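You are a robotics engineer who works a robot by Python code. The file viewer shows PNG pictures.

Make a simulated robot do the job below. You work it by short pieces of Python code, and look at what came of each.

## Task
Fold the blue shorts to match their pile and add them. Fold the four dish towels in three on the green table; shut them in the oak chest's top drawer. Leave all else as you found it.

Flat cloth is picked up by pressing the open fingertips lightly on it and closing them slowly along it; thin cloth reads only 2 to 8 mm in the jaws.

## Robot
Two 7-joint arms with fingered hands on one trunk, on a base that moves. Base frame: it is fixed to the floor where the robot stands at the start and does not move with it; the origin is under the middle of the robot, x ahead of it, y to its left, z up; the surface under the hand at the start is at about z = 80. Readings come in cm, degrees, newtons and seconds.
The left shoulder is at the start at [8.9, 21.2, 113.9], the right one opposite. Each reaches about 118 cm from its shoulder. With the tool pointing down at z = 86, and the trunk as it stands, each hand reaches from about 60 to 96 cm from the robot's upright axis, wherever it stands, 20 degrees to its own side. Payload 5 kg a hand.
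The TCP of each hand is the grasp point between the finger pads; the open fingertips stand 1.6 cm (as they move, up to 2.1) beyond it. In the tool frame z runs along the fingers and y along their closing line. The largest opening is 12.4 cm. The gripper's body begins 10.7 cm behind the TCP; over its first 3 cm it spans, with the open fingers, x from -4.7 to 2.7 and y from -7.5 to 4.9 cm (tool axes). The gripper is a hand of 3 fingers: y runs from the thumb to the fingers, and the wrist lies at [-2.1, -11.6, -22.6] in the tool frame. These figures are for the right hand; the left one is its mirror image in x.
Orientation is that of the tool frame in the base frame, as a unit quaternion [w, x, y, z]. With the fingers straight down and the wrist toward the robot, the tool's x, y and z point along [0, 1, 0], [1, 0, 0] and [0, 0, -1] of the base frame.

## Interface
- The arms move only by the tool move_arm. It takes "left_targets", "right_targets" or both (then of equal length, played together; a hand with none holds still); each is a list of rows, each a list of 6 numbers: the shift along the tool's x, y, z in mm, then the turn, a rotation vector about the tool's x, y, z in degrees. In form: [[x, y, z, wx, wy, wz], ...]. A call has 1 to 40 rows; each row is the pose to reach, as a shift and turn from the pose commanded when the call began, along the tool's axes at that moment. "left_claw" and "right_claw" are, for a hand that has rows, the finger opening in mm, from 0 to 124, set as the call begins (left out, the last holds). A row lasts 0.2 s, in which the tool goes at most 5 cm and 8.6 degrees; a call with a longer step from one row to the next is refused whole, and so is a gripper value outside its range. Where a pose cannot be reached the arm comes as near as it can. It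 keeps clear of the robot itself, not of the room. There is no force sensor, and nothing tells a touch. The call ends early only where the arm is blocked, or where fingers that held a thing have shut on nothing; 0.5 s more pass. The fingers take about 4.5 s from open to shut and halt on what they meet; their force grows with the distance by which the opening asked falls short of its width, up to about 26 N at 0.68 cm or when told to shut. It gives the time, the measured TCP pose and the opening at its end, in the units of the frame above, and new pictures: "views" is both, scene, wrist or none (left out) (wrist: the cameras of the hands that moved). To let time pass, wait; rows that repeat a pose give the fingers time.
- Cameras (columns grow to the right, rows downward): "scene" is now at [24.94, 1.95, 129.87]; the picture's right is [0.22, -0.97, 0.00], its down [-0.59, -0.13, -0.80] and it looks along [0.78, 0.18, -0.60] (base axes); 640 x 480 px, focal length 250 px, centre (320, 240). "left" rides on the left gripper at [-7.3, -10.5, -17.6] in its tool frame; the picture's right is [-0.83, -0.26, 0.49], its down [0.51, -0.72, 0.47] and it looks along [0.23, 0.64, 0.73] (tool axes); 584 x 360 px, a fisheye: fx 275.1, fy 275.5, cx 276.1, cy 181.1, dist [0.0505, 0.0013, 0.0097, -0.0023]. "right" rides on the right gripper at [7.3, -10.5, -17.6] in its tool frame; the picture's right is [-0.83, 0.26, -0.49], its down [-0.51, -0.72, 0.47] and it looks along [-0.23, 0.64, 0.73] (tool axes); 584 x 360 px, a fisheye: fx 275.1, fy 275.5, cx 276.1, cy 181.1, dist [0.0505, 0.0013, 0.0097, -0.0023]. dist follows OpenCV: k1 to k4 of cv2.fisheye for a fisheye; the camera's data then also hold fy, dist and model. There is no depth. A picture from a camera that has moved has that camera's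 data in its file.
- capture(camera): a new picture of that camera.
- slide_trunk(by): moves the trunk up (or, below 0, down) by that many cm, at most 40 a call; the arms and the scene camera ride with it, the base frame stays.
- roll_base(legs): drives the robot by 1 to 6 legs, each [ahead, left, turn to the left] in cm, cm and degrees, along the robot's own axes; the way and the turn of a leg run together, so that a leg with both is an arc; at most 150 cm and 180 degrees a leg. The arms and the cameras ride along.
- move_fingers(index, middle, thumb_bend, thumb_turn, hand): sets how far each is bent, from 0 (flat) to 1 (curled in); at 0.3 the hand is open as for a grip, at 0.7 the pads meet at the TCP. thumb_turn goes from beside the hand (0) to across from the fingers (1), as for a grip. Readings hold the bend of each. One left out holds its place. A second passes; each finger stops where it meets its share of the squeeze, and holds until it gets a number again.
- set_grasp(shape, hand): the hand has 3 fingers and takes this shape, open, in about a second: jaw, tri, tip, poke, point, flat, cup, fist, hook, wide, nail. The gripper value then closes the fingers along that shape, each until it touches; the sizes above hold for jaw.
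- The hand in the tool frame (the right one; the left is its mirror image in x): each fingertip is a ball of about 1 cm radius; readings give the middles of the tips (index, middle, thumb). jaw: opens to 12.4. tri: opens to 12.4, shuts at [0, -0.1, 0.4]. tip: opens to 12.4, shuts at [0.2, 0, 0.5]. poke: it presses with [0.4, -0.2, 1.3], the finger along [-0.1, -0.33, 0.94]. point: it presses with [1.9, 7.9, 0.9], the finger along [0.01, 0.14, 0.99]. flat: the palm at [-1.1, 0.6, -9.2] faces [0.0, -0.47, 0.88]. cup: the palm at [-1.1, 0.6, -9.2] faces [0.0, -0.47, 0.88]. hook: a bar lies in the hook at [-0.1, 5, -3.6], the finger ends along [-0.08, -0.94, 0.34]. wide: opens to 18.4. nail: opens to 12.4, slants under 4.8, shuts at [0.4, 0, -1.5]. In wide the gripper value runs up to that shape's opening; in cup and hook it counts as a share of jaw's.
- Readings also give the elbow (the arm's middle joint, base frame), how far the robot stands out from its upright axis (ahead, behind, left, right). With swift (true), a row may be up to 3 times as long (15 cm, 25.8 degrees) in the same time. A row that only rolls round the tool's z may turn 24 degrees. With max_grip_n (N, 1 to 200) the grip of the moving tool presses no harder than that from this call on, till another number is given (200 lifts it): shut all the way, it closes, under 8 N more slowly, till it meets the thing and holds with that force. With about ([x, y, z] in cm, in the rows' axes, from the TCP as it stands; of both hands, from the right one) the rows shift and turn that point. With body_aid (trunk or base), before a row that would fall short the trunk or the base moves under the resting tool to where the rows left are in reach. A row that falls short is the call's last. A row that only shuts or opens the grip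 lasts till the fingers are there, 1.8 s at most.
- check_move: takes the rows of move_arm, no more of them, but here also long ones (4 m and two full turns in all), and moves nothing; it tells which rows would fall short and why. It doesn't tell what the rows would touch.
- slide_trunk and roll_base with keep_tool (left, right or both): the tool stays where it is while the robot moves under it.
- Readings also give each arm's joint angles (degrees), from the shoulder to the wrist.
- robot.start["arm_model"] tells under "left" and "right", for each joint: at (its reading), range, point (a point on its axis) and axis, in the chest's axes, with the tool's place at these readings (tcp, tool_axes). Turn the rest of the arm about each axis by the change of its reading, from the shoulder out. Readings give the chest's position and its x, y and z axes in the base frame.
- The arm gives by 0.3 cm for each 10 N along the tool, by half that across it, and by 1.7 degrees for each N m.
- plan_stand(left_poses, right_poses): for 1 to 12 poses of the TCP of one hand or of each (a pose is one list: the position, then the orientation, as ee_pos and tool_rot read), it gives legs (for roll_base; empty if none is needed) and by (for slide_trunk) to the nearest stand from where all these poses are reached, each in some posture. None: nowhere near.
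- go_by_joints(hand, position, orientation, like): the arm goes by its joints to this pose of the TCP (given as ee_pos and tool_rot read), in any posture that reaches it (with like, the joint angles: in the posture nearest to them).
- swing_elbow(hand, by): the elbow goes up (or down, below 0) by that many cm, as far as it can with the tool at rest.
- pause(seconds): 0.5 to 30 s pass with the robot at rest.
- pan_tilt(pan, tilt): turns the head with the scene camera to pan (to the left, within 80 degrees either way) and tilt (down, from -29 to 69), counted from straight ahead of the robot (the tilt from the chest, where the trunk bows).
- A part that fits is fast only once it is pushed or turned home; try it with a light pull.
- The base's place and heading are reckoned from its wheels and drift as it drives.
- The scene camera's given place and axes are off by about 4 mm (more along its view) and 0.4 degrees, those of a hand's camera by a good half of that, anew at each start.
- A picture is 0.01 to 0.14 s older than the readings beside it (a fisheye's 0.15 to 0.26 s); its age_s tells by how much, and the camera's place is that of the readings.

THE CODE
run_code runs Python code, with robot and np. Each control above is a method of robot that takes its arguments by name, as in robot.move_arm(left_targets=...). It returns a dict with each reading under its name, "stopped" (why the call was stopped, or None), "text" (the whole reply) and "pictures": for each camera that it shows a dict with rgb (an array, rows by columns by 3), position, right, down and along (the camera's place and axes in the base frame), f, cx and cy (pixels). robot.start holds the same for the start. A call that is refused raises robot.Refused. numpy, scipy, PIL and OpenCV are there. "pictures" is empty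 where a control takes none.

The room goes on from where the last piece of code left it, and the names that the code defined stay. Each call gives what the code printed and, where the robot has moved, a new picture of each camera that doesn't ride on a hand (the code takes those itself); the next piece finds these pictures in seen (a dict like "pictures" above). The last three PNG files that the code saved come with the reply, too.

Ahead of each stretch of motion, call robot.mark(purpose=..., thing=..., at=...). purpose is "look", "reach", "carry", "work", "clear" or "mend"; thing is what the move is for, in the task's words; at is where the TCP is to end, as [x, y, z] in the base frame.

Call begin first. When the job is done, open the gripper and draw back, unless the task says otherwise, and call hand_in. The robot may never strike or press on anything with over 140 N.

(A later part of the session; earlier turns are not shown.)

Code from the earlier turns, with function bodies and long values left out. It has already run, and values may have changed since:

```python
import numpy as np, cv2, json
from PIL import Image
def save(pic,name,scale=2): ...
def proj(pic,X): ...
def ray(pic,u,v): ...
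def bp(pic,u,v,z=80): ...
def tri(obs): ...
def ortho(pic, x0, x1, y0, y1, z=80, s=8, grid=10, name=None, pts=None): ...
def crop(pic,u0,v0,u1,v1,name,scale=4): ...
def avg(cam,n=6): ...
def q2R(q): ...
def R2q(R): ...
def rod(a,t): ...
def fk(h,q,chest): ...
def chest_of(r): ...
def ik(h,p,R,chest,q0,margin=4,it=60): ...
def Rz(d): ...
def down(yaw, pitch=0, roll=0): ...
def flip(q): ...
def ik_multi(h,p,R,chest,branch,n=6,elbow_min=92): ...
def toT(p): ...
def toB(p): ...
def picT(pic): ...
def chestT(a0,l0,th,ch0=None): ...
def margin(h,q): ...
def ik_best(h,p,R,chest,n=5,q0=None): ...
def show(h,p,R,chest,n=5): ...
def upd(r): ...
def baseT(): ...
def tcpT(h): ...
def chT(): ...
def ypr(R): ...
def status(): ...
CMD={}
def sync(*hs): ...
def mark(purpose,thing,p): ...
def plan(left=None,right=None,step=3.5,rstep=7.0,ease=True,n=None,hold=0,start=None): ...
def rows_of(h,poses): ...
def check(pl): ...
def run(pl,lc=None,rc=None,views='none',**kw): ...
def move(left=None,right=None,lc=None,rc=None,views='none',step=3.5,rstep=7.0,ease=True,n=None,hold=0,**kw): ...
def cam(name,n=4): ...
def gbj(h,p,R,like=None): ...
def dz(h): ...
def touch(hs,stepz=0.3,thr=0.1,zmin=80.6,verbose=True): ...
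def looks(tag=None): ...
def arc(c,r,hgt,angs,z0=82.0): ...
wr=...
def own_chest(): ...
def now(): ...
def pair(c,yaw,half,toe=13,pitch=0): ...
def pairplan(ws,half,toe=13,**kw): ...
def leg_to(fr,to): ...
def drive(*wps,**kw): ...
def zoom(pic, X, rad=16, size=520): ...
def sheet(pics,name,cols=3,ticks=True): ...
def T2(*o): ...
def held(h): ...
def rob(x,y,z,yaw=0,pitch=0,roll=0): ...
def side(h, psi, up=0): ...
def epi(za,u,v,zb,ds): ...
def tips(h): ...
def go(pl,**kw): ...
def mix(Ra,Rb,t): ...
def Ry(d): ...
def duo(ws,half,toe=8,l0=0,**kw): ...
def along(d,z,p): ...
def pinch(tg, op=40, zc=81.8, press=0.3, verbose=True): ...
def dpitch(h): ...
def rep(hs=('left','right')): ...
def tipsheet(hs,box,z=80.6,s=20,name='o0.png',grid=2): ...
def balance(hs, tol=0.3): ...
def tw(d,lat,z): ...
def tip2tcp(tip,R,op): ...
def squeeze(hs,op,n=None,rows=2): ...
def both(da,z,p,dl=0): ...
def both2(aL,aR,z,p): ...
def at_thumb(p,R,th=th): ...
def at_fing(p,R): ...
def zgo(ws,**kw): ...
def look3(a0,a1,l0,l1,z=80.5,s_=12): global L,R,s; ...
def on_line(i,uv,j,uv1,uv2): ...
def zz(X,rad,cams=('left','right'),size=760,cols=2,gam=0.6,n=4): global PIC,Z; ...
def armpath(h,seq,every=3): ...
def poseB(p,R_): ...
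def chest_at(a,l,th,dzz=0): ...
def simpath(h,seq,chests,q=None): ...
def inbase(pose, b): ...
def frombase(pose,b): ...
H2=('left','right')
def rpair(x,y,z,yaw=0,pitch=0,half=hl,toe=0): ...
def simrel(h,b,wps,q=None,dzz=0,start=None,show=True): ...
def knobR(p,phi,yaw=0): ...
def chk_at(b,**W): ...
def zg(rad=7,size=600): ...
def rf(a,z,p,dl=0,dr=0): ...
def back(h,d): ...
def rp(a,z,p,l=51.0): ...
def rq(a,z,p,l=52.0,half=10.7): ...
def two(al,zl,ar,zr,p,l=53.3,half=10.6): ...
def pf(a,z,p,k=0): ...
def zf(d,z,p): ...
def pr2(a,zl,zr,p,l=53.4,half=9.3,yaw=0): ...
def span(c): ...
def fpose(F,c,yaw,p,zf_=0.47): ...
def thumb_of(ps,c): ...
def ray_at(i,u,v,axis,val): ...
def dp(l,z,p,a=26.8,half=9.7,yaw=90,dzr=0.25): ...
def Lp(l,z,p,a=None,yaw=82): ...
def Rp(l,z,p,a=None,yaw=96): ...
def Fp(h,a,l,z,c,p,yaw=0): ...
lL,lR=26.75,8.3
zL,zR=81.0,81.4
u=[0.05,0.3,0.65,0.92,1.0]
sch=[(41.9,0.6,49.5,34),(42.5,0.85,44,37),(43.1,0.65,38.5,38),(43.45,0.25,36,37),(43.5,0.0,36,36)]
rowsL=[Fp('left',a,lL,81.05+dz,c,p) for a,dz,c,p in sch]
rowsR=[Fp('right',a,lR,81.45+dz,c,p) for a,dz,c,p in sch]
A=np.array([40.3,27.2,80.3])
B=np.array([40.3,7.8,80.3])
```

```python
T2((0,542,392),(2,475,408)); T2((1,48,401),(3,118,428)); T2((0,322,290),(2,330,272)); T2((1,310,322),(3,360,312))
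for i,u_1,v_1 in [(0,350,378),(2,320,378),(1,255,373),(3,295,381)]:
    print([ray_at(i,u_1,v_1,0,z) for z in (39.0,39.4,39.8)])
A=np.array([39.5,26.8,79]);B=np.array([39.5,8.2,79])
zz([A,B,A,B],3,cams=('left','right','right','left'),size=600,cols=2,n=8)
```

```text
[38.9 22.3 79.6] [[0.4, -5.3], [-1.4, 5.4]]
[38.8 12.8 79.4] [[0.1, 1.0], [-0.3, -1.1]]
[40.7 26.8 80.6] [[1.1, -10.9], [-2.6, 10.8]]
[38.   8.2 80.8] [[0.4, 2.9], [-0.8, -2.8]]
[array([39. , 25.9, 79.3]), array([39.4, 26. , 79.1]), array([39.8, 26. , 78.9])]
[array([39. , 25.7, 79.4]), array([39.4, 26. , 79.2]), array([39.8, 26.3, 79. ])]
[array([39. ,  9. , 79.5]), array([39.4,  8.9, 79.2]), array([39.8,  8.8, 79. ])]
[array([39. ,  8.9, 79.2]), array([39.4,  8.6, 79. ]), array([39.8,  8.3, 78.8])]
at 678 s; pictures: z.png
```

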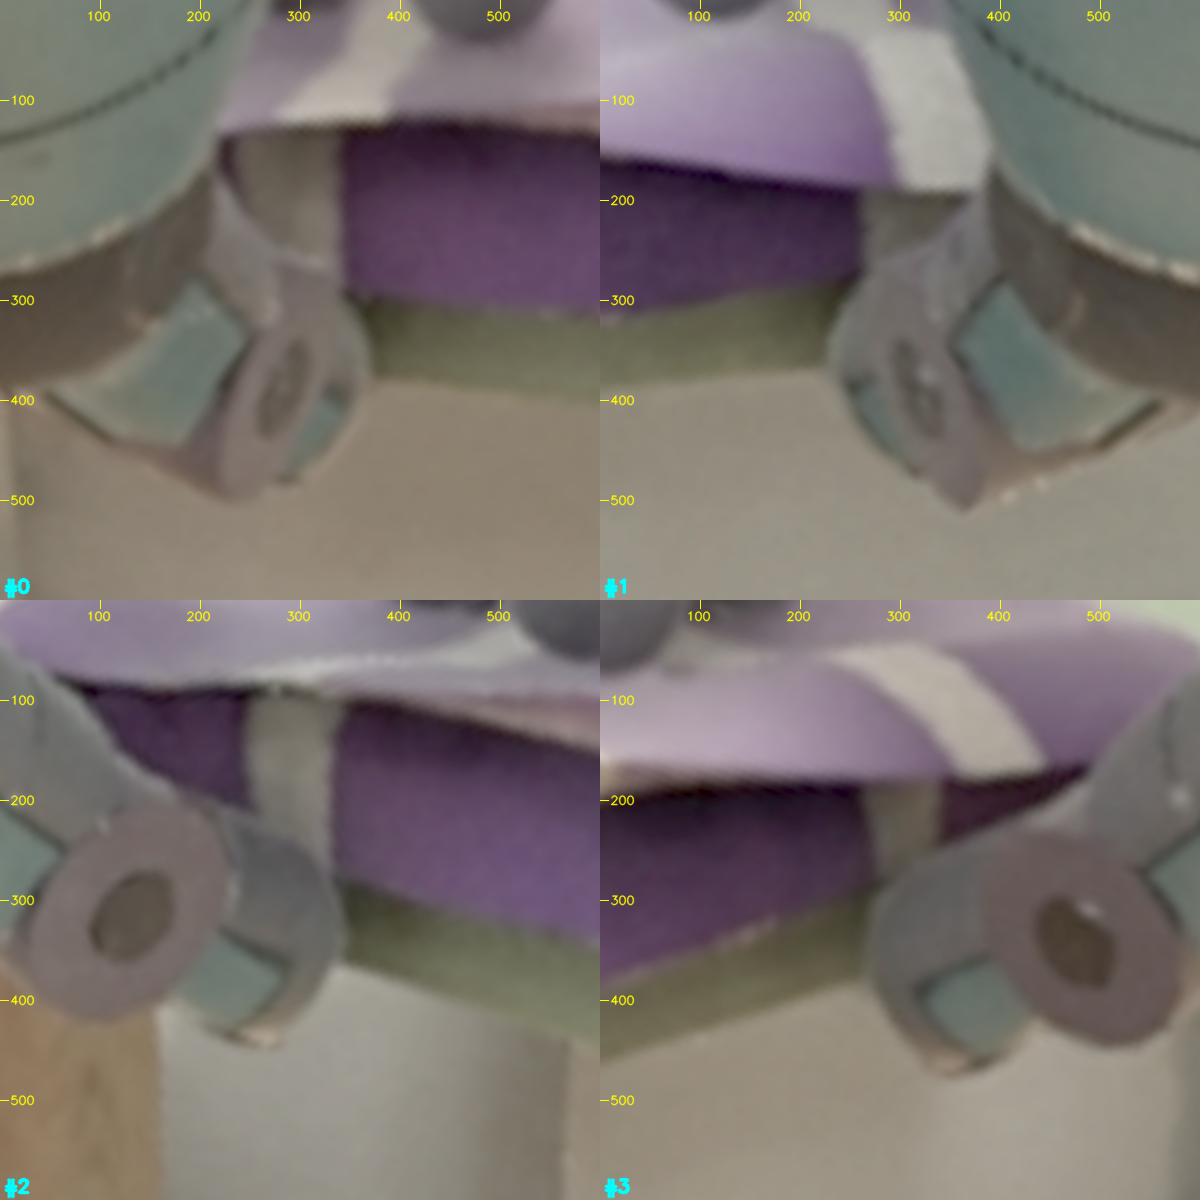

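```python
def span(c): return 1.9+0.102*c
sch=[(43.65,31,29),(43.65,31,21),(43.65,31,14)]
rowsL=[Fp('left',a,lL,81.05,c,p) for a,c,p in sch]; rowsR=[Fp('right',a,lR,81.45,c,p) for a,c,p in sch]
print([np.round(thumb_of(r_,q[1])[[0,2]],1) for r_,q in zip(rowsL,sch)])
mark('reach','purple dish towel',[42.6,17.6,81.6])
ok=go({'left':rowsL,'right':rowsR},lc=31,rc=31); rep(); print(np.round(tips('left'),2)); print(np.round(tips('right'),2))
A=np.array([40.3,27,80.6]);B=np.array([40.3,8,80.6])
zz([A,B,A,B],5,cams=('left','right','right','left'),size=600,cols=2)
```

```text
[array([39.2, 78.7]), array([38.9, 79.3]), array([38.8, 79.9])]
    left z 81.03 dz 0.14 dpitch 0.09 w 2.54 tips y,z [(2.15, 0.42), (2.37, 0.47), (-2.03, 0.24)]
    right z 81.47 dz 0.18 dpitch 0.28 w 2.38 tips y,z [(1.77, 0.44), (2.15, 0.46), (-1.81, 0.22)]
[[43.06 25.96 81.14]
 [43.61 28.26 81.16]
 [39.1  27.28 80.3 ]]
[[42.65  8.97 81.48]
 [43.35  6.69 81.55]
 [39.28  7.62 80.81]]
at 679 s; pictures: scene, z.png
```

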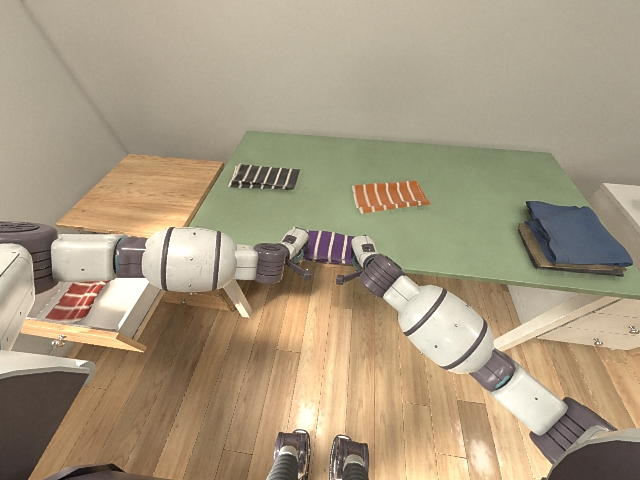

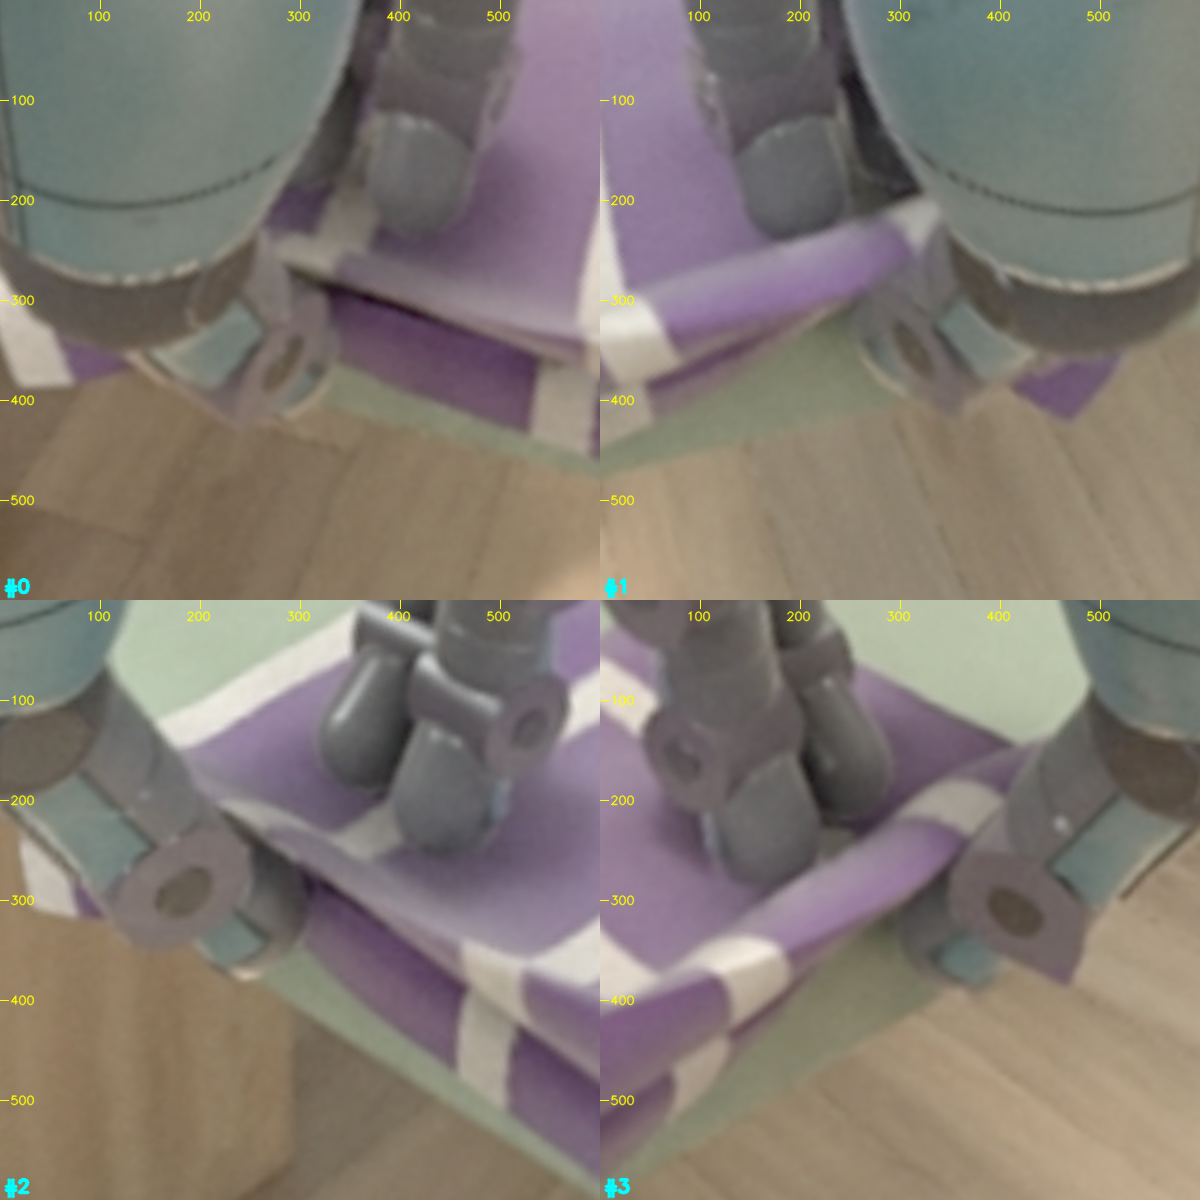

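```python
sch=[(43.4,0.5,32,17),(43.5,0.7,38,25),(43.7,0.7,44,33),(44.1,0.45,44,37),(44.5,0.1,44,36),(44.6,0.0,44,35)]
rowsL=[Fp('left',a,lL,81.05+dz,c,p) for a,dz,c,p in sch]
pR=CMD['right'][0].copy()
rowsR=[(np.array([a,pR[1]+0.14*(a-pR[0]),z]),down(8,p)) for a,z,p in [(41.3,81.55,9),(41.7,81.72,6),(42.1,81.75,5),(42.4,81.75,5),(42.5,81.75,5),(42.5,81.75,5)]]
print([np.round(thumb_of(r_,q[2])[[0,2]],1) for r_,q in zip(rowsL,sch)])
mark('mend','purple dish towel',rowsL[-1][0])
ok=go({'left':rowsL,'right':rowsR},lc=44,rc=0); rep(); print(np.round(tips('left'),2)); print(np.round(tips('right'),2))
A=np.array([40.,27,79.6]);B=np.array([41.5,8,81])
zz([A,B,A,B],5,cams=('left','right','right','left'),size=600,cols=2)
```

```text
[array([38.5, 80.1]), array([38.3, 79.4]), array([38.4, 78.3]), array([39. , 77.7]), array([39.3, 77.5]), array([39.4, 77.4])]
    left z 79.75 dz 0.15 dpitch 0.40 w 4.32 tips y,z [(3.23, 0.48), (3.24, 0.46), (-3.28, 0.4)]
    right z 81.92 dz 0.17 dpitch 0.15 w 1.09 tips y,z [(1.09, 0.33), (1.38, 0.4), (-0.94, 0.18)]
[[44.4  25.91 81.23]
 [44.72 28.22 81.25]
 [39.21 27.46 77.52]]
[[43.35  8.94 81.69]
 [43.97  6.73 81.64]
 [41.42  8.07 81.66]]
at 681 s; pictures: scene, z.png
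```

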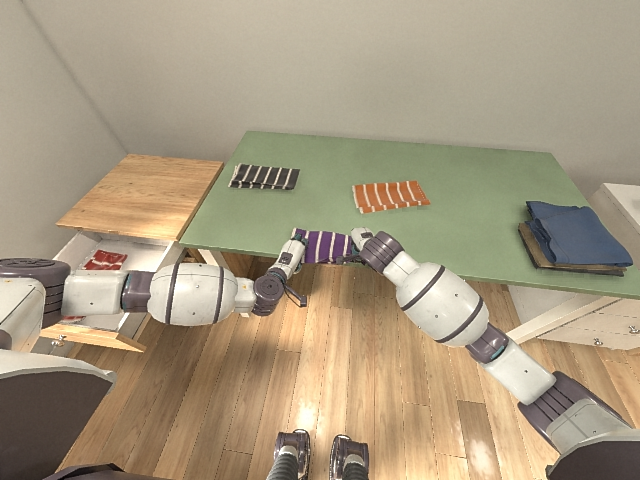

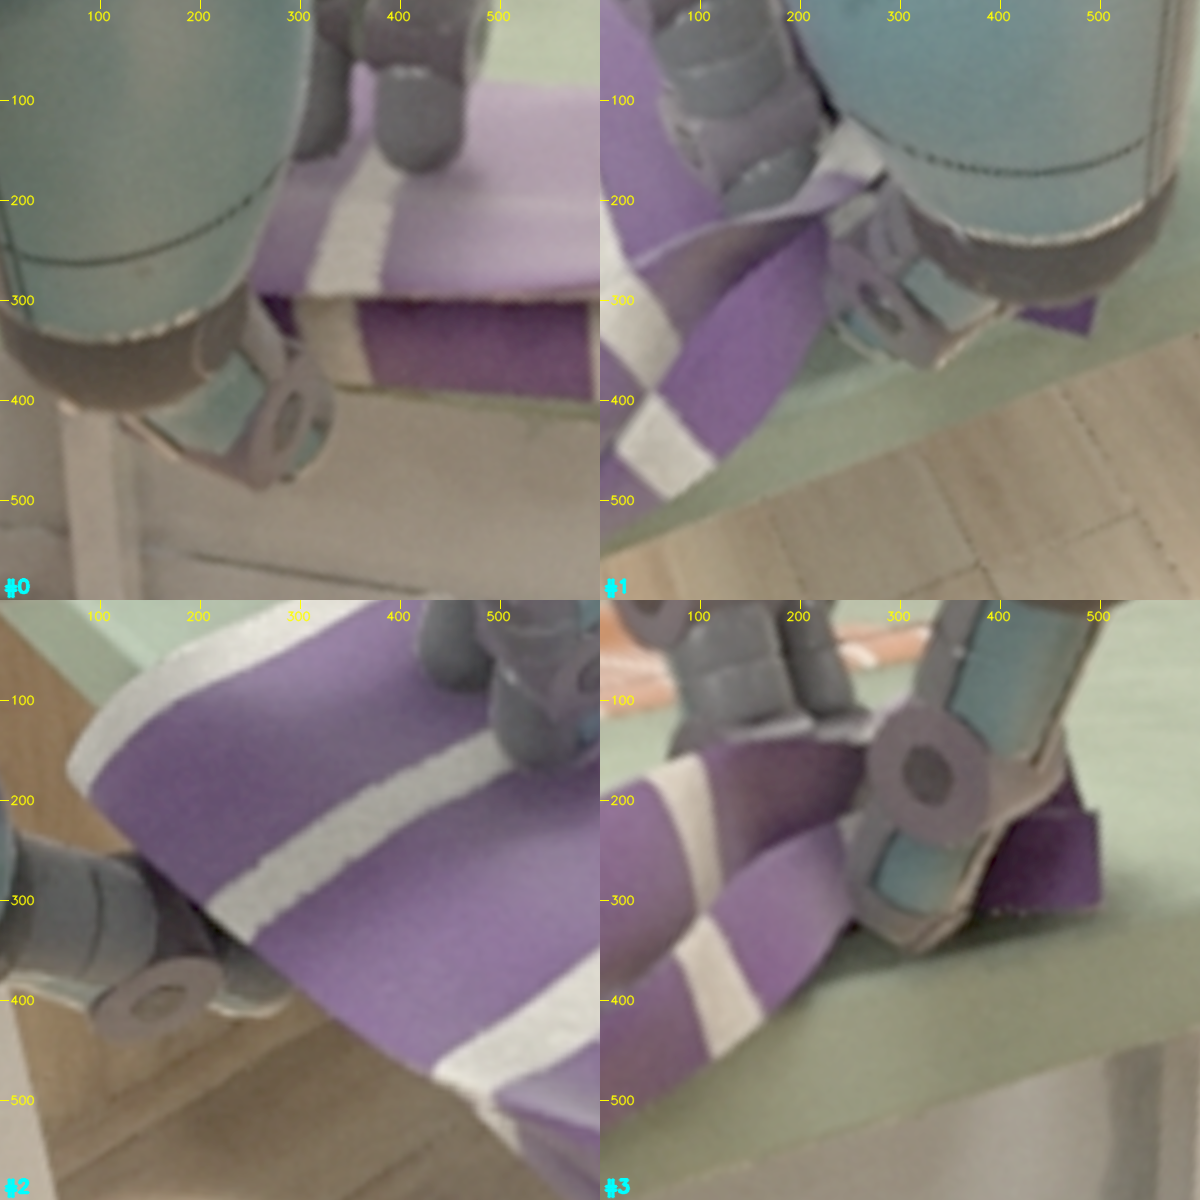

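```python
sch=[(44.65,38.5,28),(44.6,33,20.5),(44.55,27.5,13),(44.5,22,7),(44.45,16.5,4),(44.4,11,3),(44.3,6,3)]
rowsL=[Fp('left',a,lL,81.05,c,p) for a,c,p in sch]
print([np.round(thumb_of(r_,q[1])[[0,2]],1) for r_,q in zip(rowsL,sch)])
mark('mend','purple dish towel',rowsL[-1][0])
ok=go({'left':rowsL},lc=10,max_grip_n=8); rep(); print(np.round(tips('left'),2))
squeeze(H2,0,200); rep(); print(held('left'),held('right'))
zg(6)
```

```text
[array([39.5, 78.4]), array([39.7, 79.3]), array([40. , 80.1]), array([40.4, 80.6]), array([40.9, 80.9]), array([41.4, 81. ]), array([41.8, 81. ])]
  dev left [-0.4  -0.06  0.05]
    left z 81.50 dz 0.05 dpitch -0.15 w 1.75 tips y,z [(1.38, 0.41), (1.94, 0.38), (-2.06, 0.41)]
    right z 81.97 dz 0.22 dpitch 0.15 w 0.49 tips y,z [(1.05, 0.51), (1.23, 0.42), (-0.95, 0.17)]
[[43.9  25.88 81.16]
 [44.8  28.24 81.22]
 [40.61 27.14 80.99]]
  dev left [-0.68 -0.   -0.02]
  dev right [-0.17 -0.06  0.28]
    left z 81.43 dz -0.02 dpitch -0.56 w 1.24 tips y,z [(0.58, 0.14), (1.28, 0.16), (-1.7, 0.38)]
    right z 82.03 dz 0.28 dpitch 0.15 w 0.34 tips y,z [(1.02, 0.54), (1.05, 0.49), (-1.02, 0.36)]
2.63 2.06
at 684 s; pictures: scene, z.png
```

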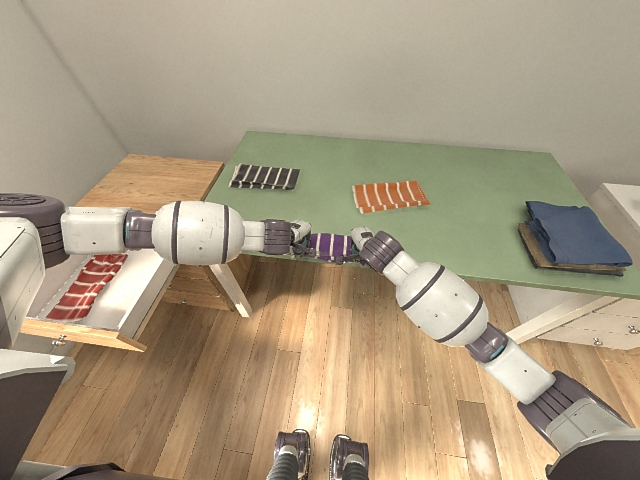

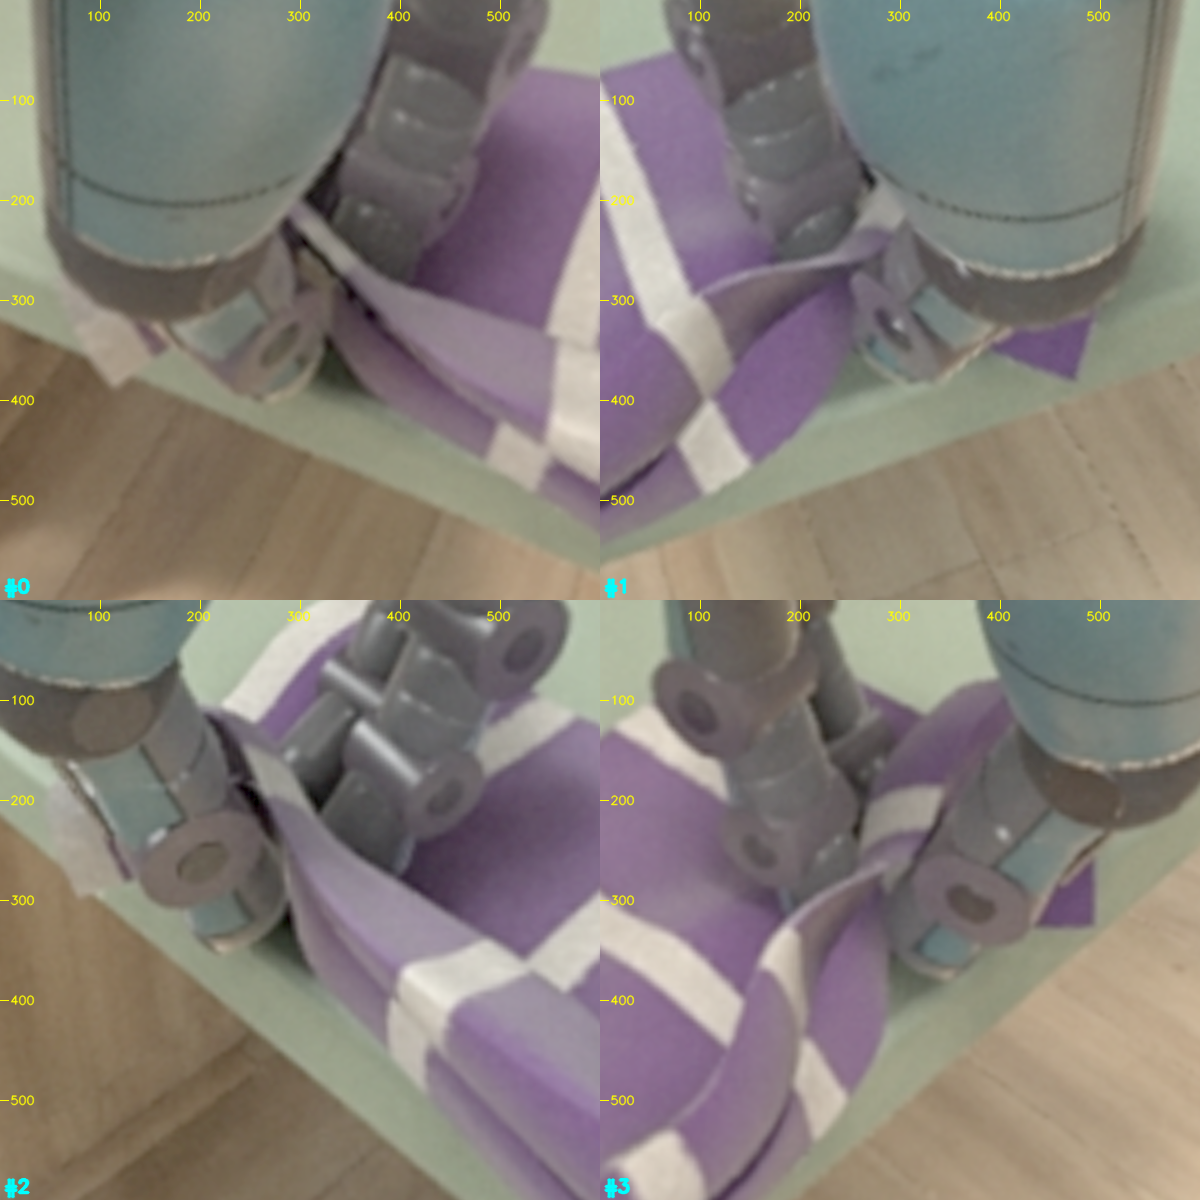

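```python
pL=CMD['left'][0].copy(); pR=CMD['right'][0].copy()
dz=[0.25,0.45,0.6,1.2,2.3,3.6,4.6,5.0]; da=[0,0,0,0.2,0.7,1.3,1.8,2.0]
rowsL=[(pL+[a,0,z],down(-8,3+min(1,i/6)*4)) for i,(a,z) in enumerate(zip(da,dz))]
rowsR=[(pR+[a,0,z],down(8,5+min(1,i/6)*2)) for i,(a,z) in enumerate(zip(da,dz))]
mark('carry','purple dish towel',(rowsL[-1][0]+rowsR[-1][0])/2)
ok=go({'left':rowsL,'right':rowsR}); print(held('left'),held('right')); status()
zg(9)
```

```text
2.04 2.15
t 686.1 base [-17.8, 13.3, 1.2] chest [-18.8, 13.3, 137.5] bow 8.9 travel [-55.5, 0.8] stopped None
   left [44.93, 26.86, 86.55] [-7.8, 7.3, 0.0] w 0.49 q [74, 48, -98, 113, 17, -58, 82] elbow [13, 69, 122]
  right [44.44, 8.06, 86.83] [8.2, 7.0, 0.0] w 0.16 q [32, 31, -46, 113, 8, -73, 46] elbow [3, -30, 99]
at 686 s; pictures: scene, z.png
```

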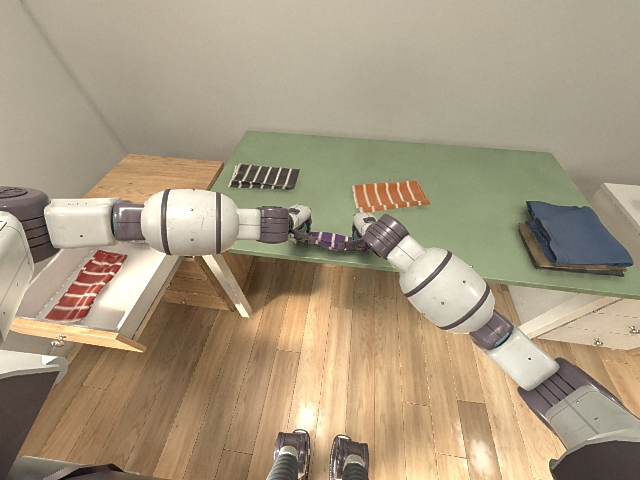

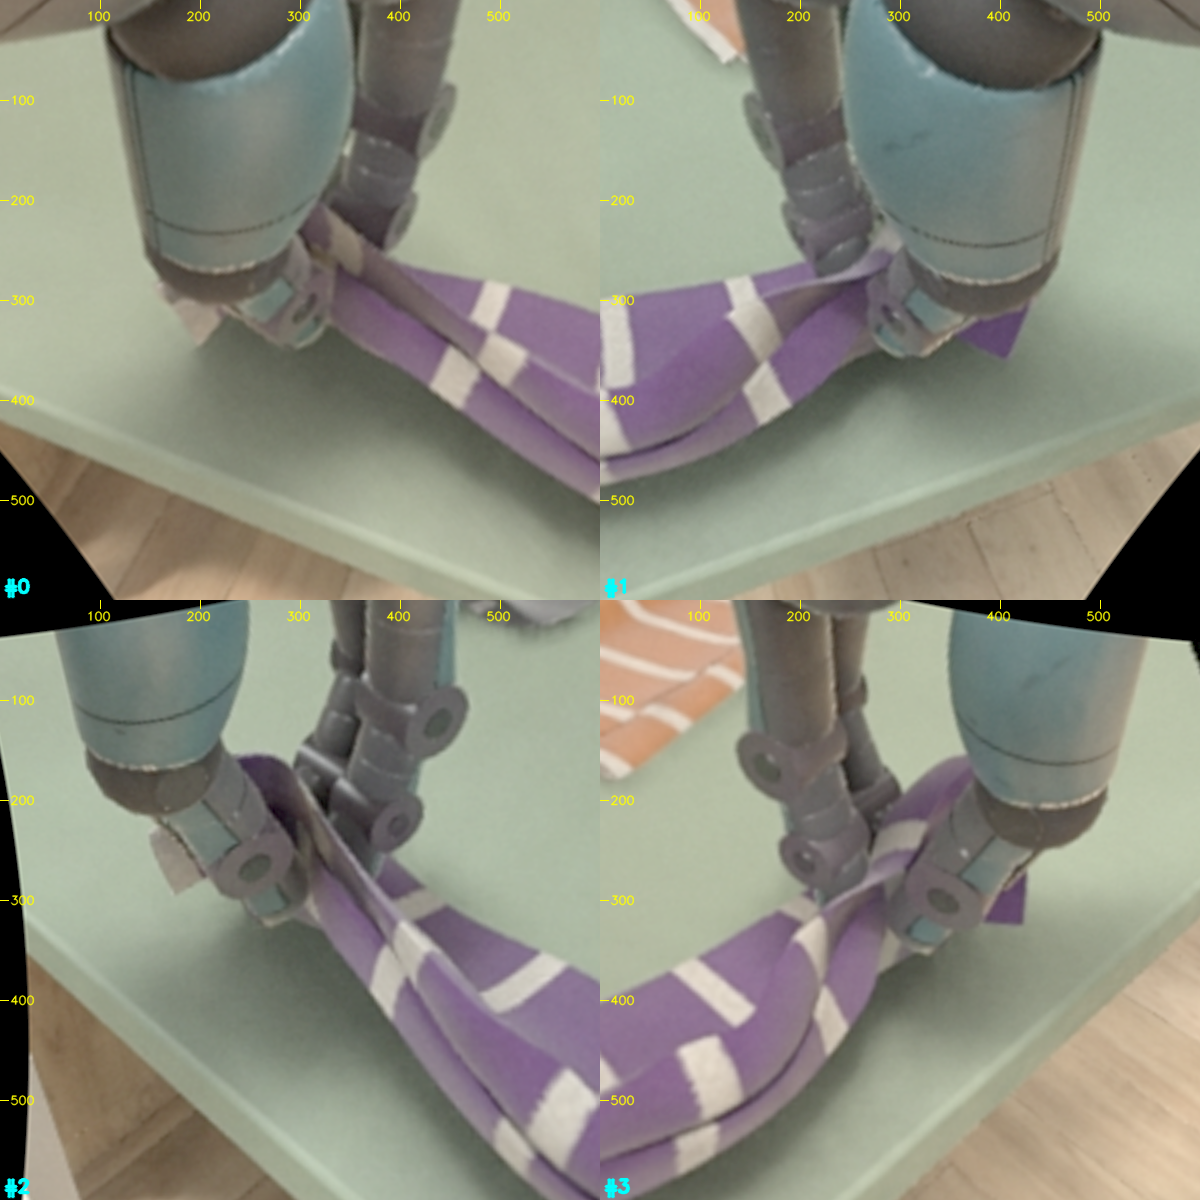

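```python
mark('carry','purple dish towel',[27,89,67.2])
l_,r_=pair([46.5,17.5,98],1.2,9.8,8,8); r_=(r_[0]+[0,0,0.3],r_[1])
ok=go(plan(left=[l_],right=[r_],step=3)); print(held('left'),held('right'))
AL,AR=17.3,36.7
print(chk_at((8.5,28,75),left=[Lp(99,80,18),Lp(93,72,12),Lp(88.5,67,6),Lp(87,67,4)],right=[Rp(99,80,18),Rp(93,72,12),Rp(88.5,67,6),Rp(87,67,4)]))
L=cam('left',3); R=cam('right',3); wr(L,R,'w0.png')
```

```text
2.04 2.17
(11, 'every row is in reach')
at 688 s; pictures: scene, w0.png
```

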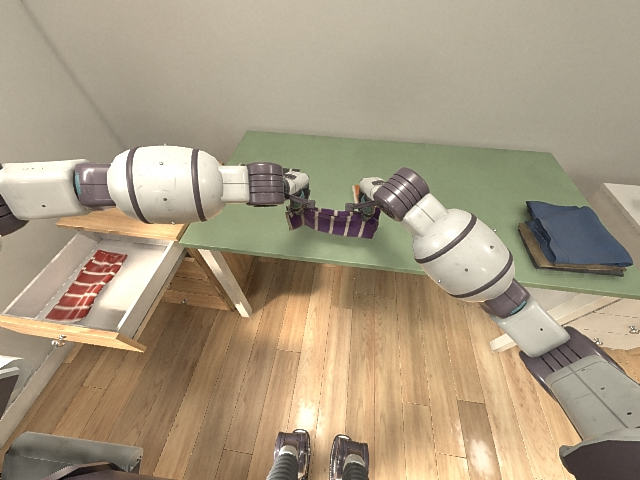

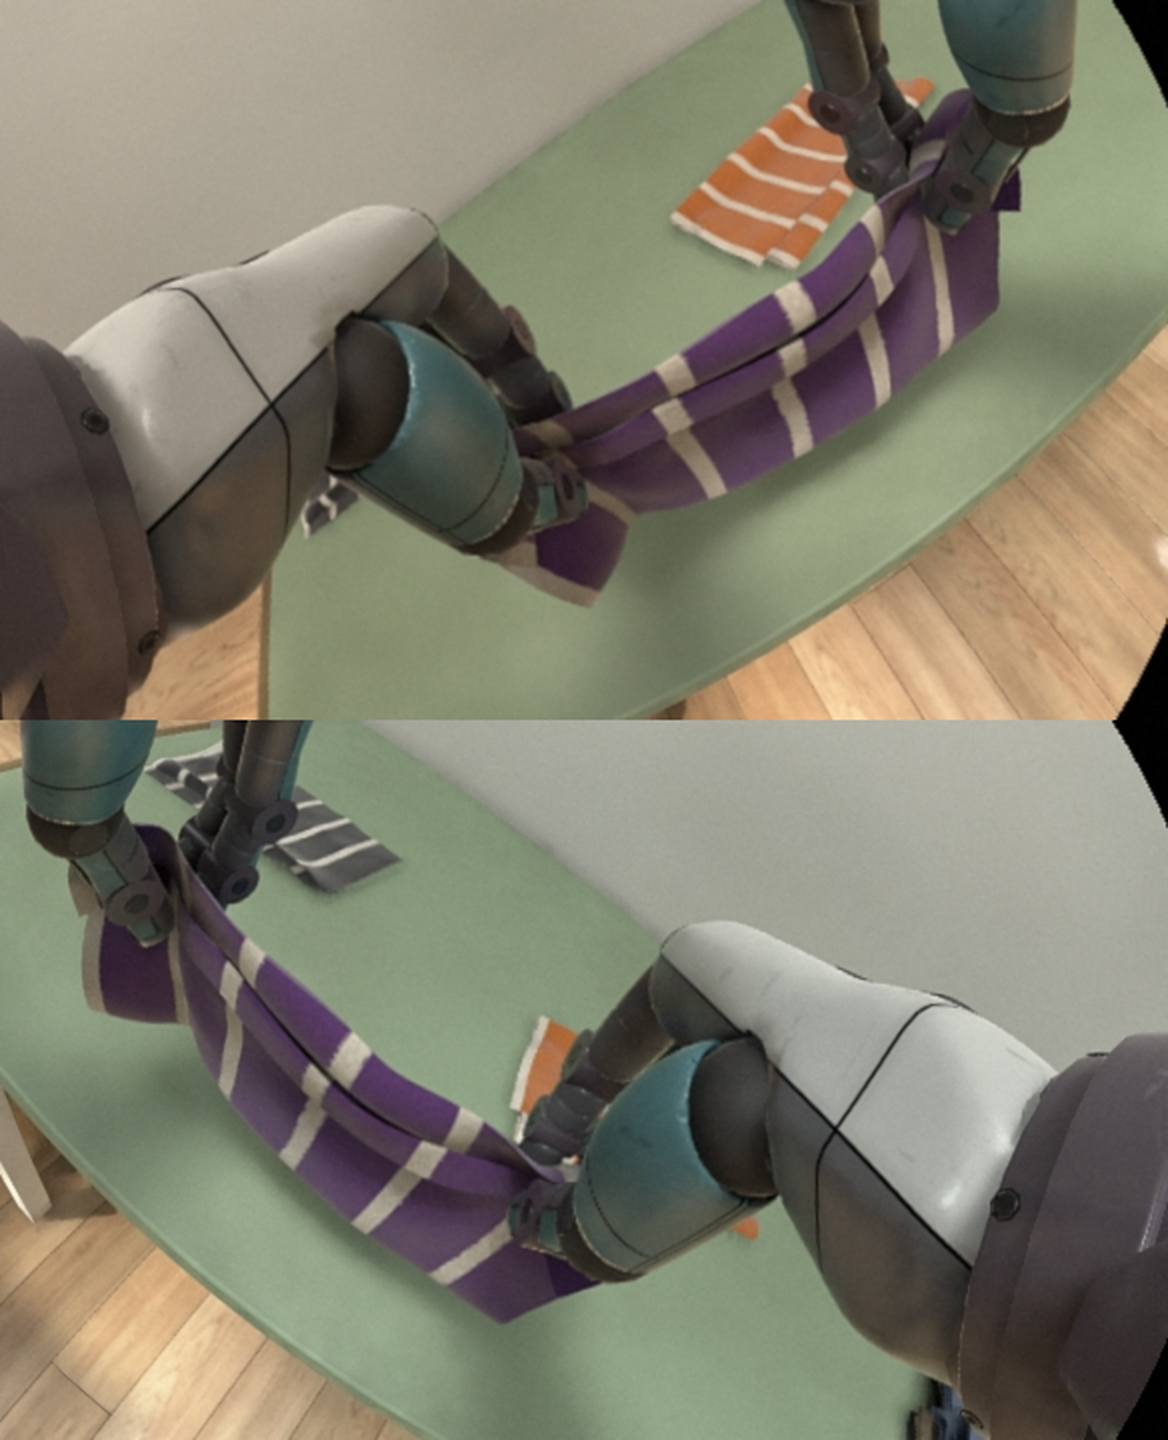

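```python
r=drive((9,28,75)); status(); print(held('left'),held('right'))
s=cam('scene',4); L=cam('left',3); R=cam('right',3); wr(L,R,'w0.png')
Image.fromarray(np.vstack([np.hstack([ortho(q,0,60,65,125,z=z,s=10,grid=5) for q in (L,R,s)]) for z in (66.3,78)])).save('o1.png')
```

```text
t 692.6 base [8.2, 28.0, 74.7] chest [8.2, 27.2, 137.5] bow 8.7 travel [-55.5, 0.8] stopped None
   left [13.5, 93.42, 98.11] [66.6, 8.1, 0.2] w 0.48 q [83, 51, -96, 120, 27, -63, 78] elbow [-37, 74, 128]
  right [32.35, 88.23, 98.4] [82.6, 8.1, 0.1] w 0.15 q [40, 31, -42, 119, 16, -83, 43] elbow [57, 41, 102]
2.08 2.15
at 693 s; pictures: scene, w0.png, o1.png
```

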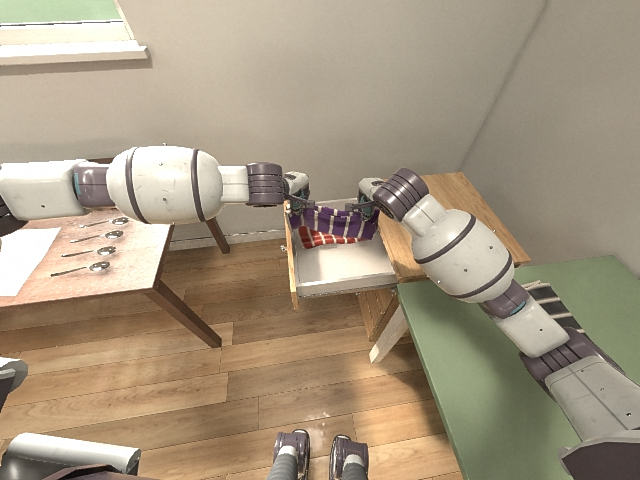

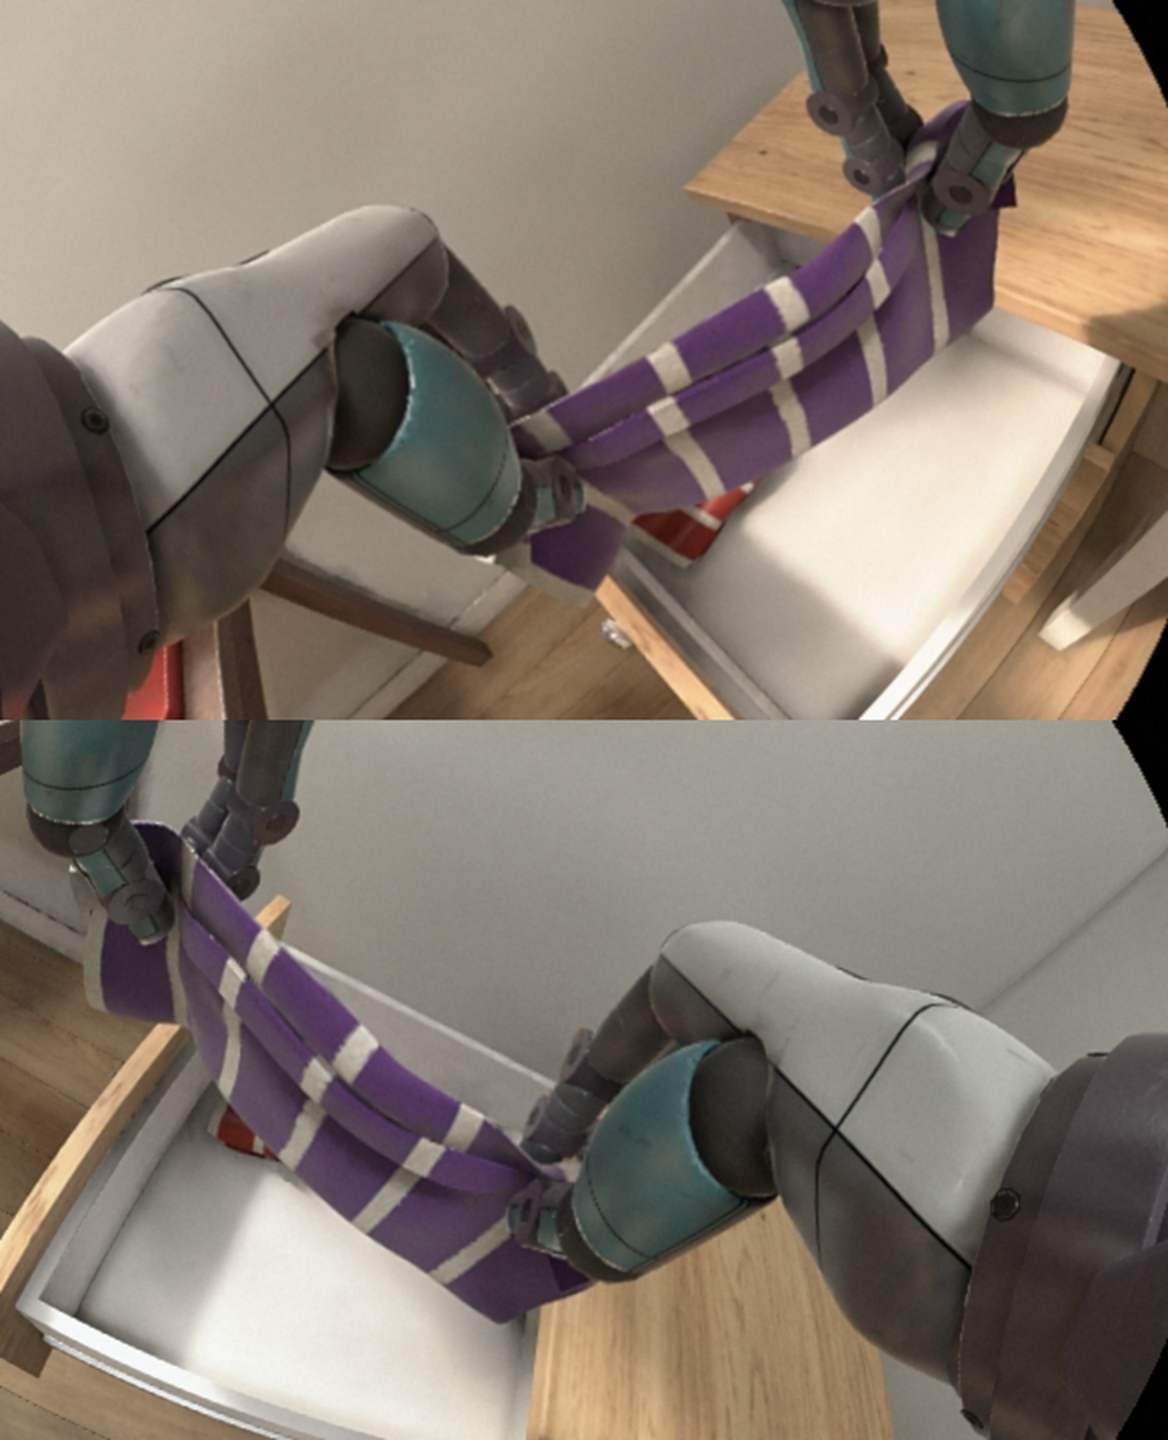

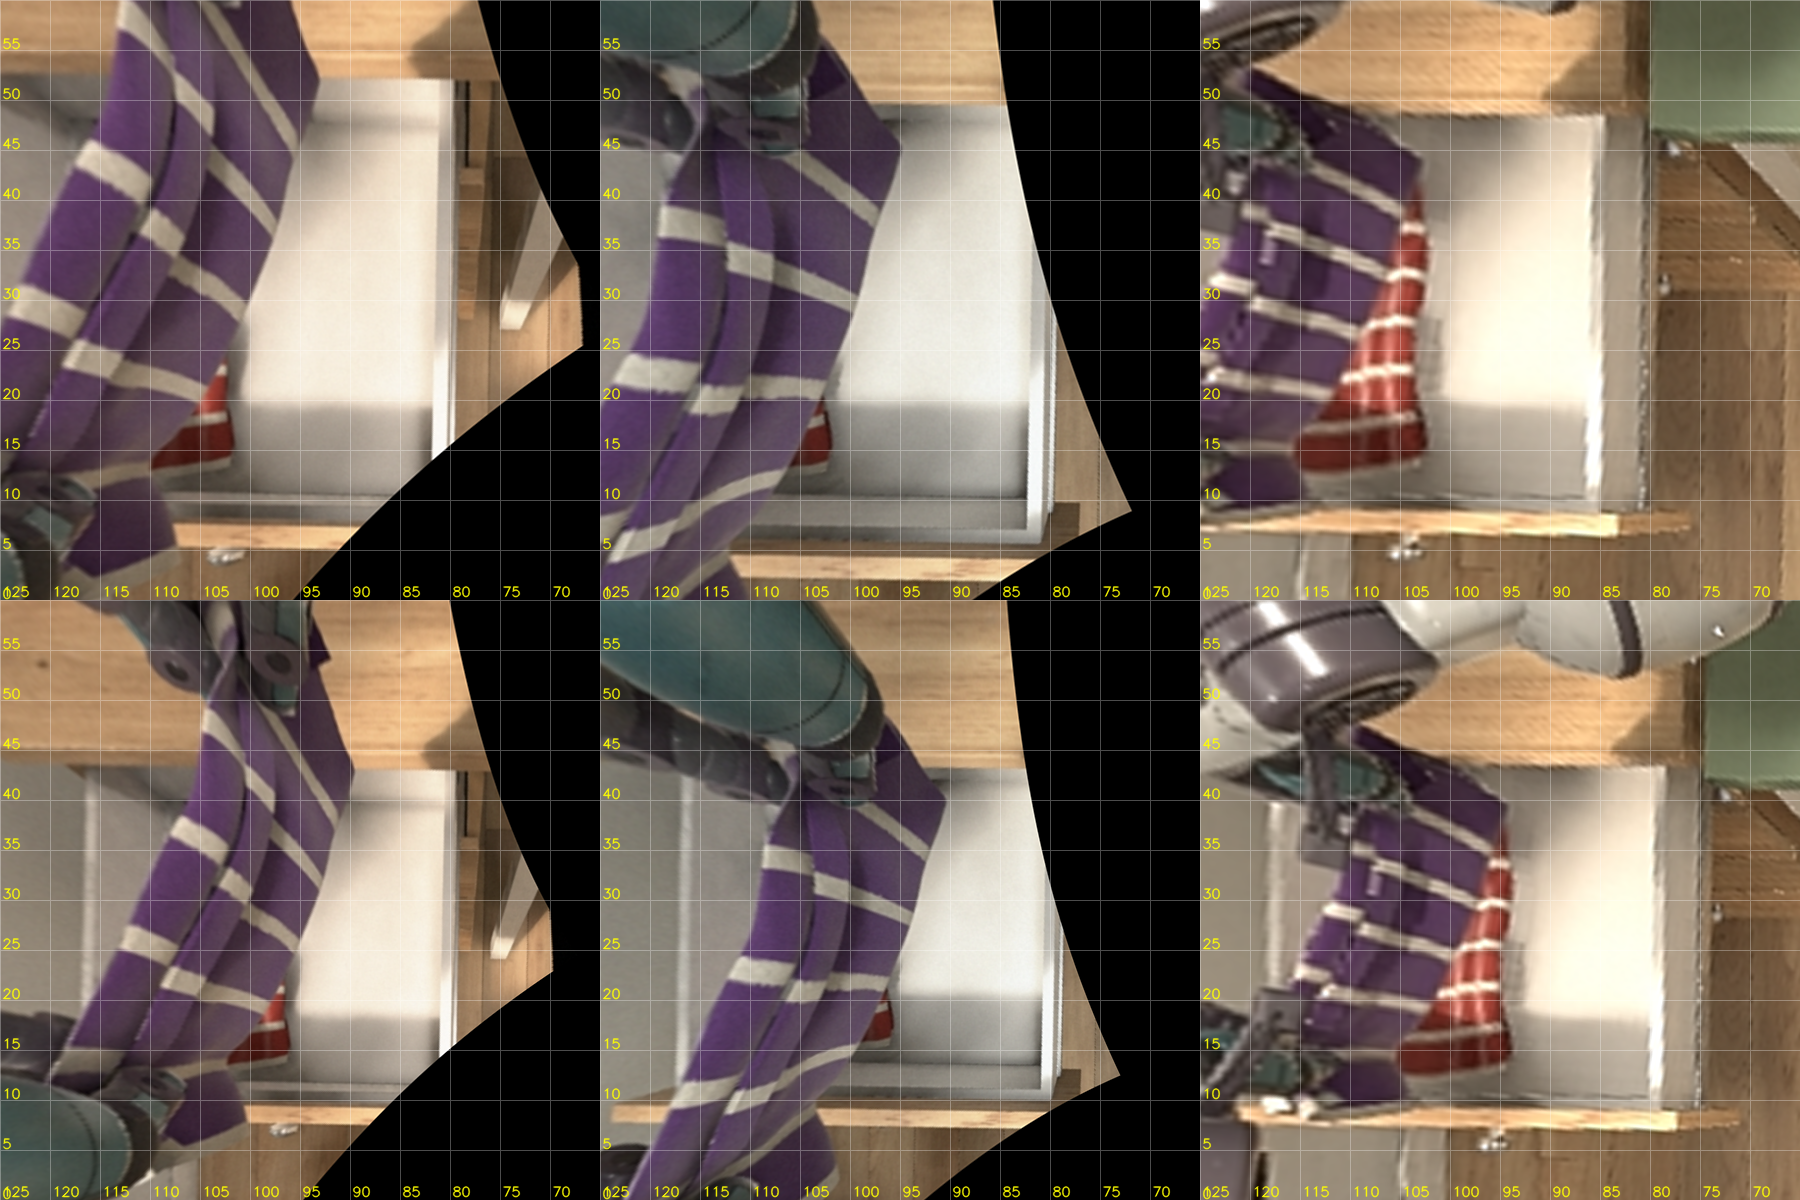

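```python
mid=(tcpT('left')[0]+tcpT('right')[0])/2
def rel(lst,yaw=74.6):
    for (ul,vl),(ur,vr) in lst:
        X,e=tri([(L,ul/2,vl/2),(R,ur/2,(vr-720)/2)]); print(np.round(Rz(-yaw)@(X-mid),1),e)
rel([((590,603),(92,1008)),((632,518),(186,1022)),((715,495),(228,1098)),((800,455),(290,1165)),((880,402),(362,1228)),((940,347),(440,1280)),((993,308),(503,1322))])
print('lip'); rel([((672,433),(232,1003)),((790,372),(317,1097)),((882,302),(418,1178))])
print('mountain'); rel([((660,352),(268,938)),((775,282),(364,1030)),((863,213),(472,1110))])
```

```text
[-2.3 12.7 -6.9] [[0.2, 0.3], [0.2, -0.3]]
[ 1.   9.3 -7.6] [[-0.5, -0.7], [-0.5, 0.6]]
[ 0.4  5.3 -9.5] [[0.1, 0.1], [0.1, -0.1]]
[ -0.2   0.6 -10.2] [[-0.5, -0.6], [-0.5, 0.6]]
[ -0.7  -4.3 -10. ] [[-0.5, -0.6], [-0.5, 0.7]]
[ -0.2  -9.3 -10.9] [[-0.2, -0.2], [-0.1, 0.2]]
[ -0.3 -13.6 -11.2] [[-0.9, -1.1], [-0.8, 1.2]]
lip
[-1.   5.  -1.1] [[-0.5, -0.8], [-0.6, 0.7]]
[-1.5  0.  -1.8] [[-0.6, -0.8], [-0.6, 0.8]]
[-1.2 -5.  -2.5] [[-0.2, -0.3], [-0.2, 0.3]]
mountain
[-1.5  3.8  3.5] [[-1.4, -1.9], [-1.4, 1.8]]
[-1.5 -0.6  2.8] [[-1.1, -1.5], [-1.1, 1.5]]
[-0.9 -5.1  2.2] [[-1.0, -1.3], [-1.0, 1.4]]
at 693 s; pictures: none, as the robot has not moved
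```

```python
AL,AR=17.1,36.5
WL=[Lp(98.5,88,14),Lp(100.9,77.5,17),Lp(100.9,74.1,16),Lp(98.4,72.4,13),Lp(95.4,70.1,10),Lp(92.9,68.4,6),Lp(92.8,66.95,4)]
WR=[Rp(97.5,89.5,14),Rp(101.2,80,17),Rp(101.2,76.7,16),Rp(98.1,74.9,13),Rp(94.1,71.6,10),Rp(90.9,69.0,6),Rp(90.7,67.4,4)]
pl=plan(left=WL[:2],right=WR[:2],step=3)
mark('carry','purple dish towel',[26.8,91.7,67.2])
ok=go(pl); print(ok,held('left'),held('right'))
s=cam('scene',4); L=cam('left',3); R=cam('right',3); wr(L,R,'w0.png')
Image.fromarray(np.hstack([ortho(q,5,50,78,120,z=67,s=14,grid=5) for q in (L,R,s)])).save('o1.png')
```

```text
True 2.08 1.94
at 696 s; pictures: scene, w0.png, o1.png
```

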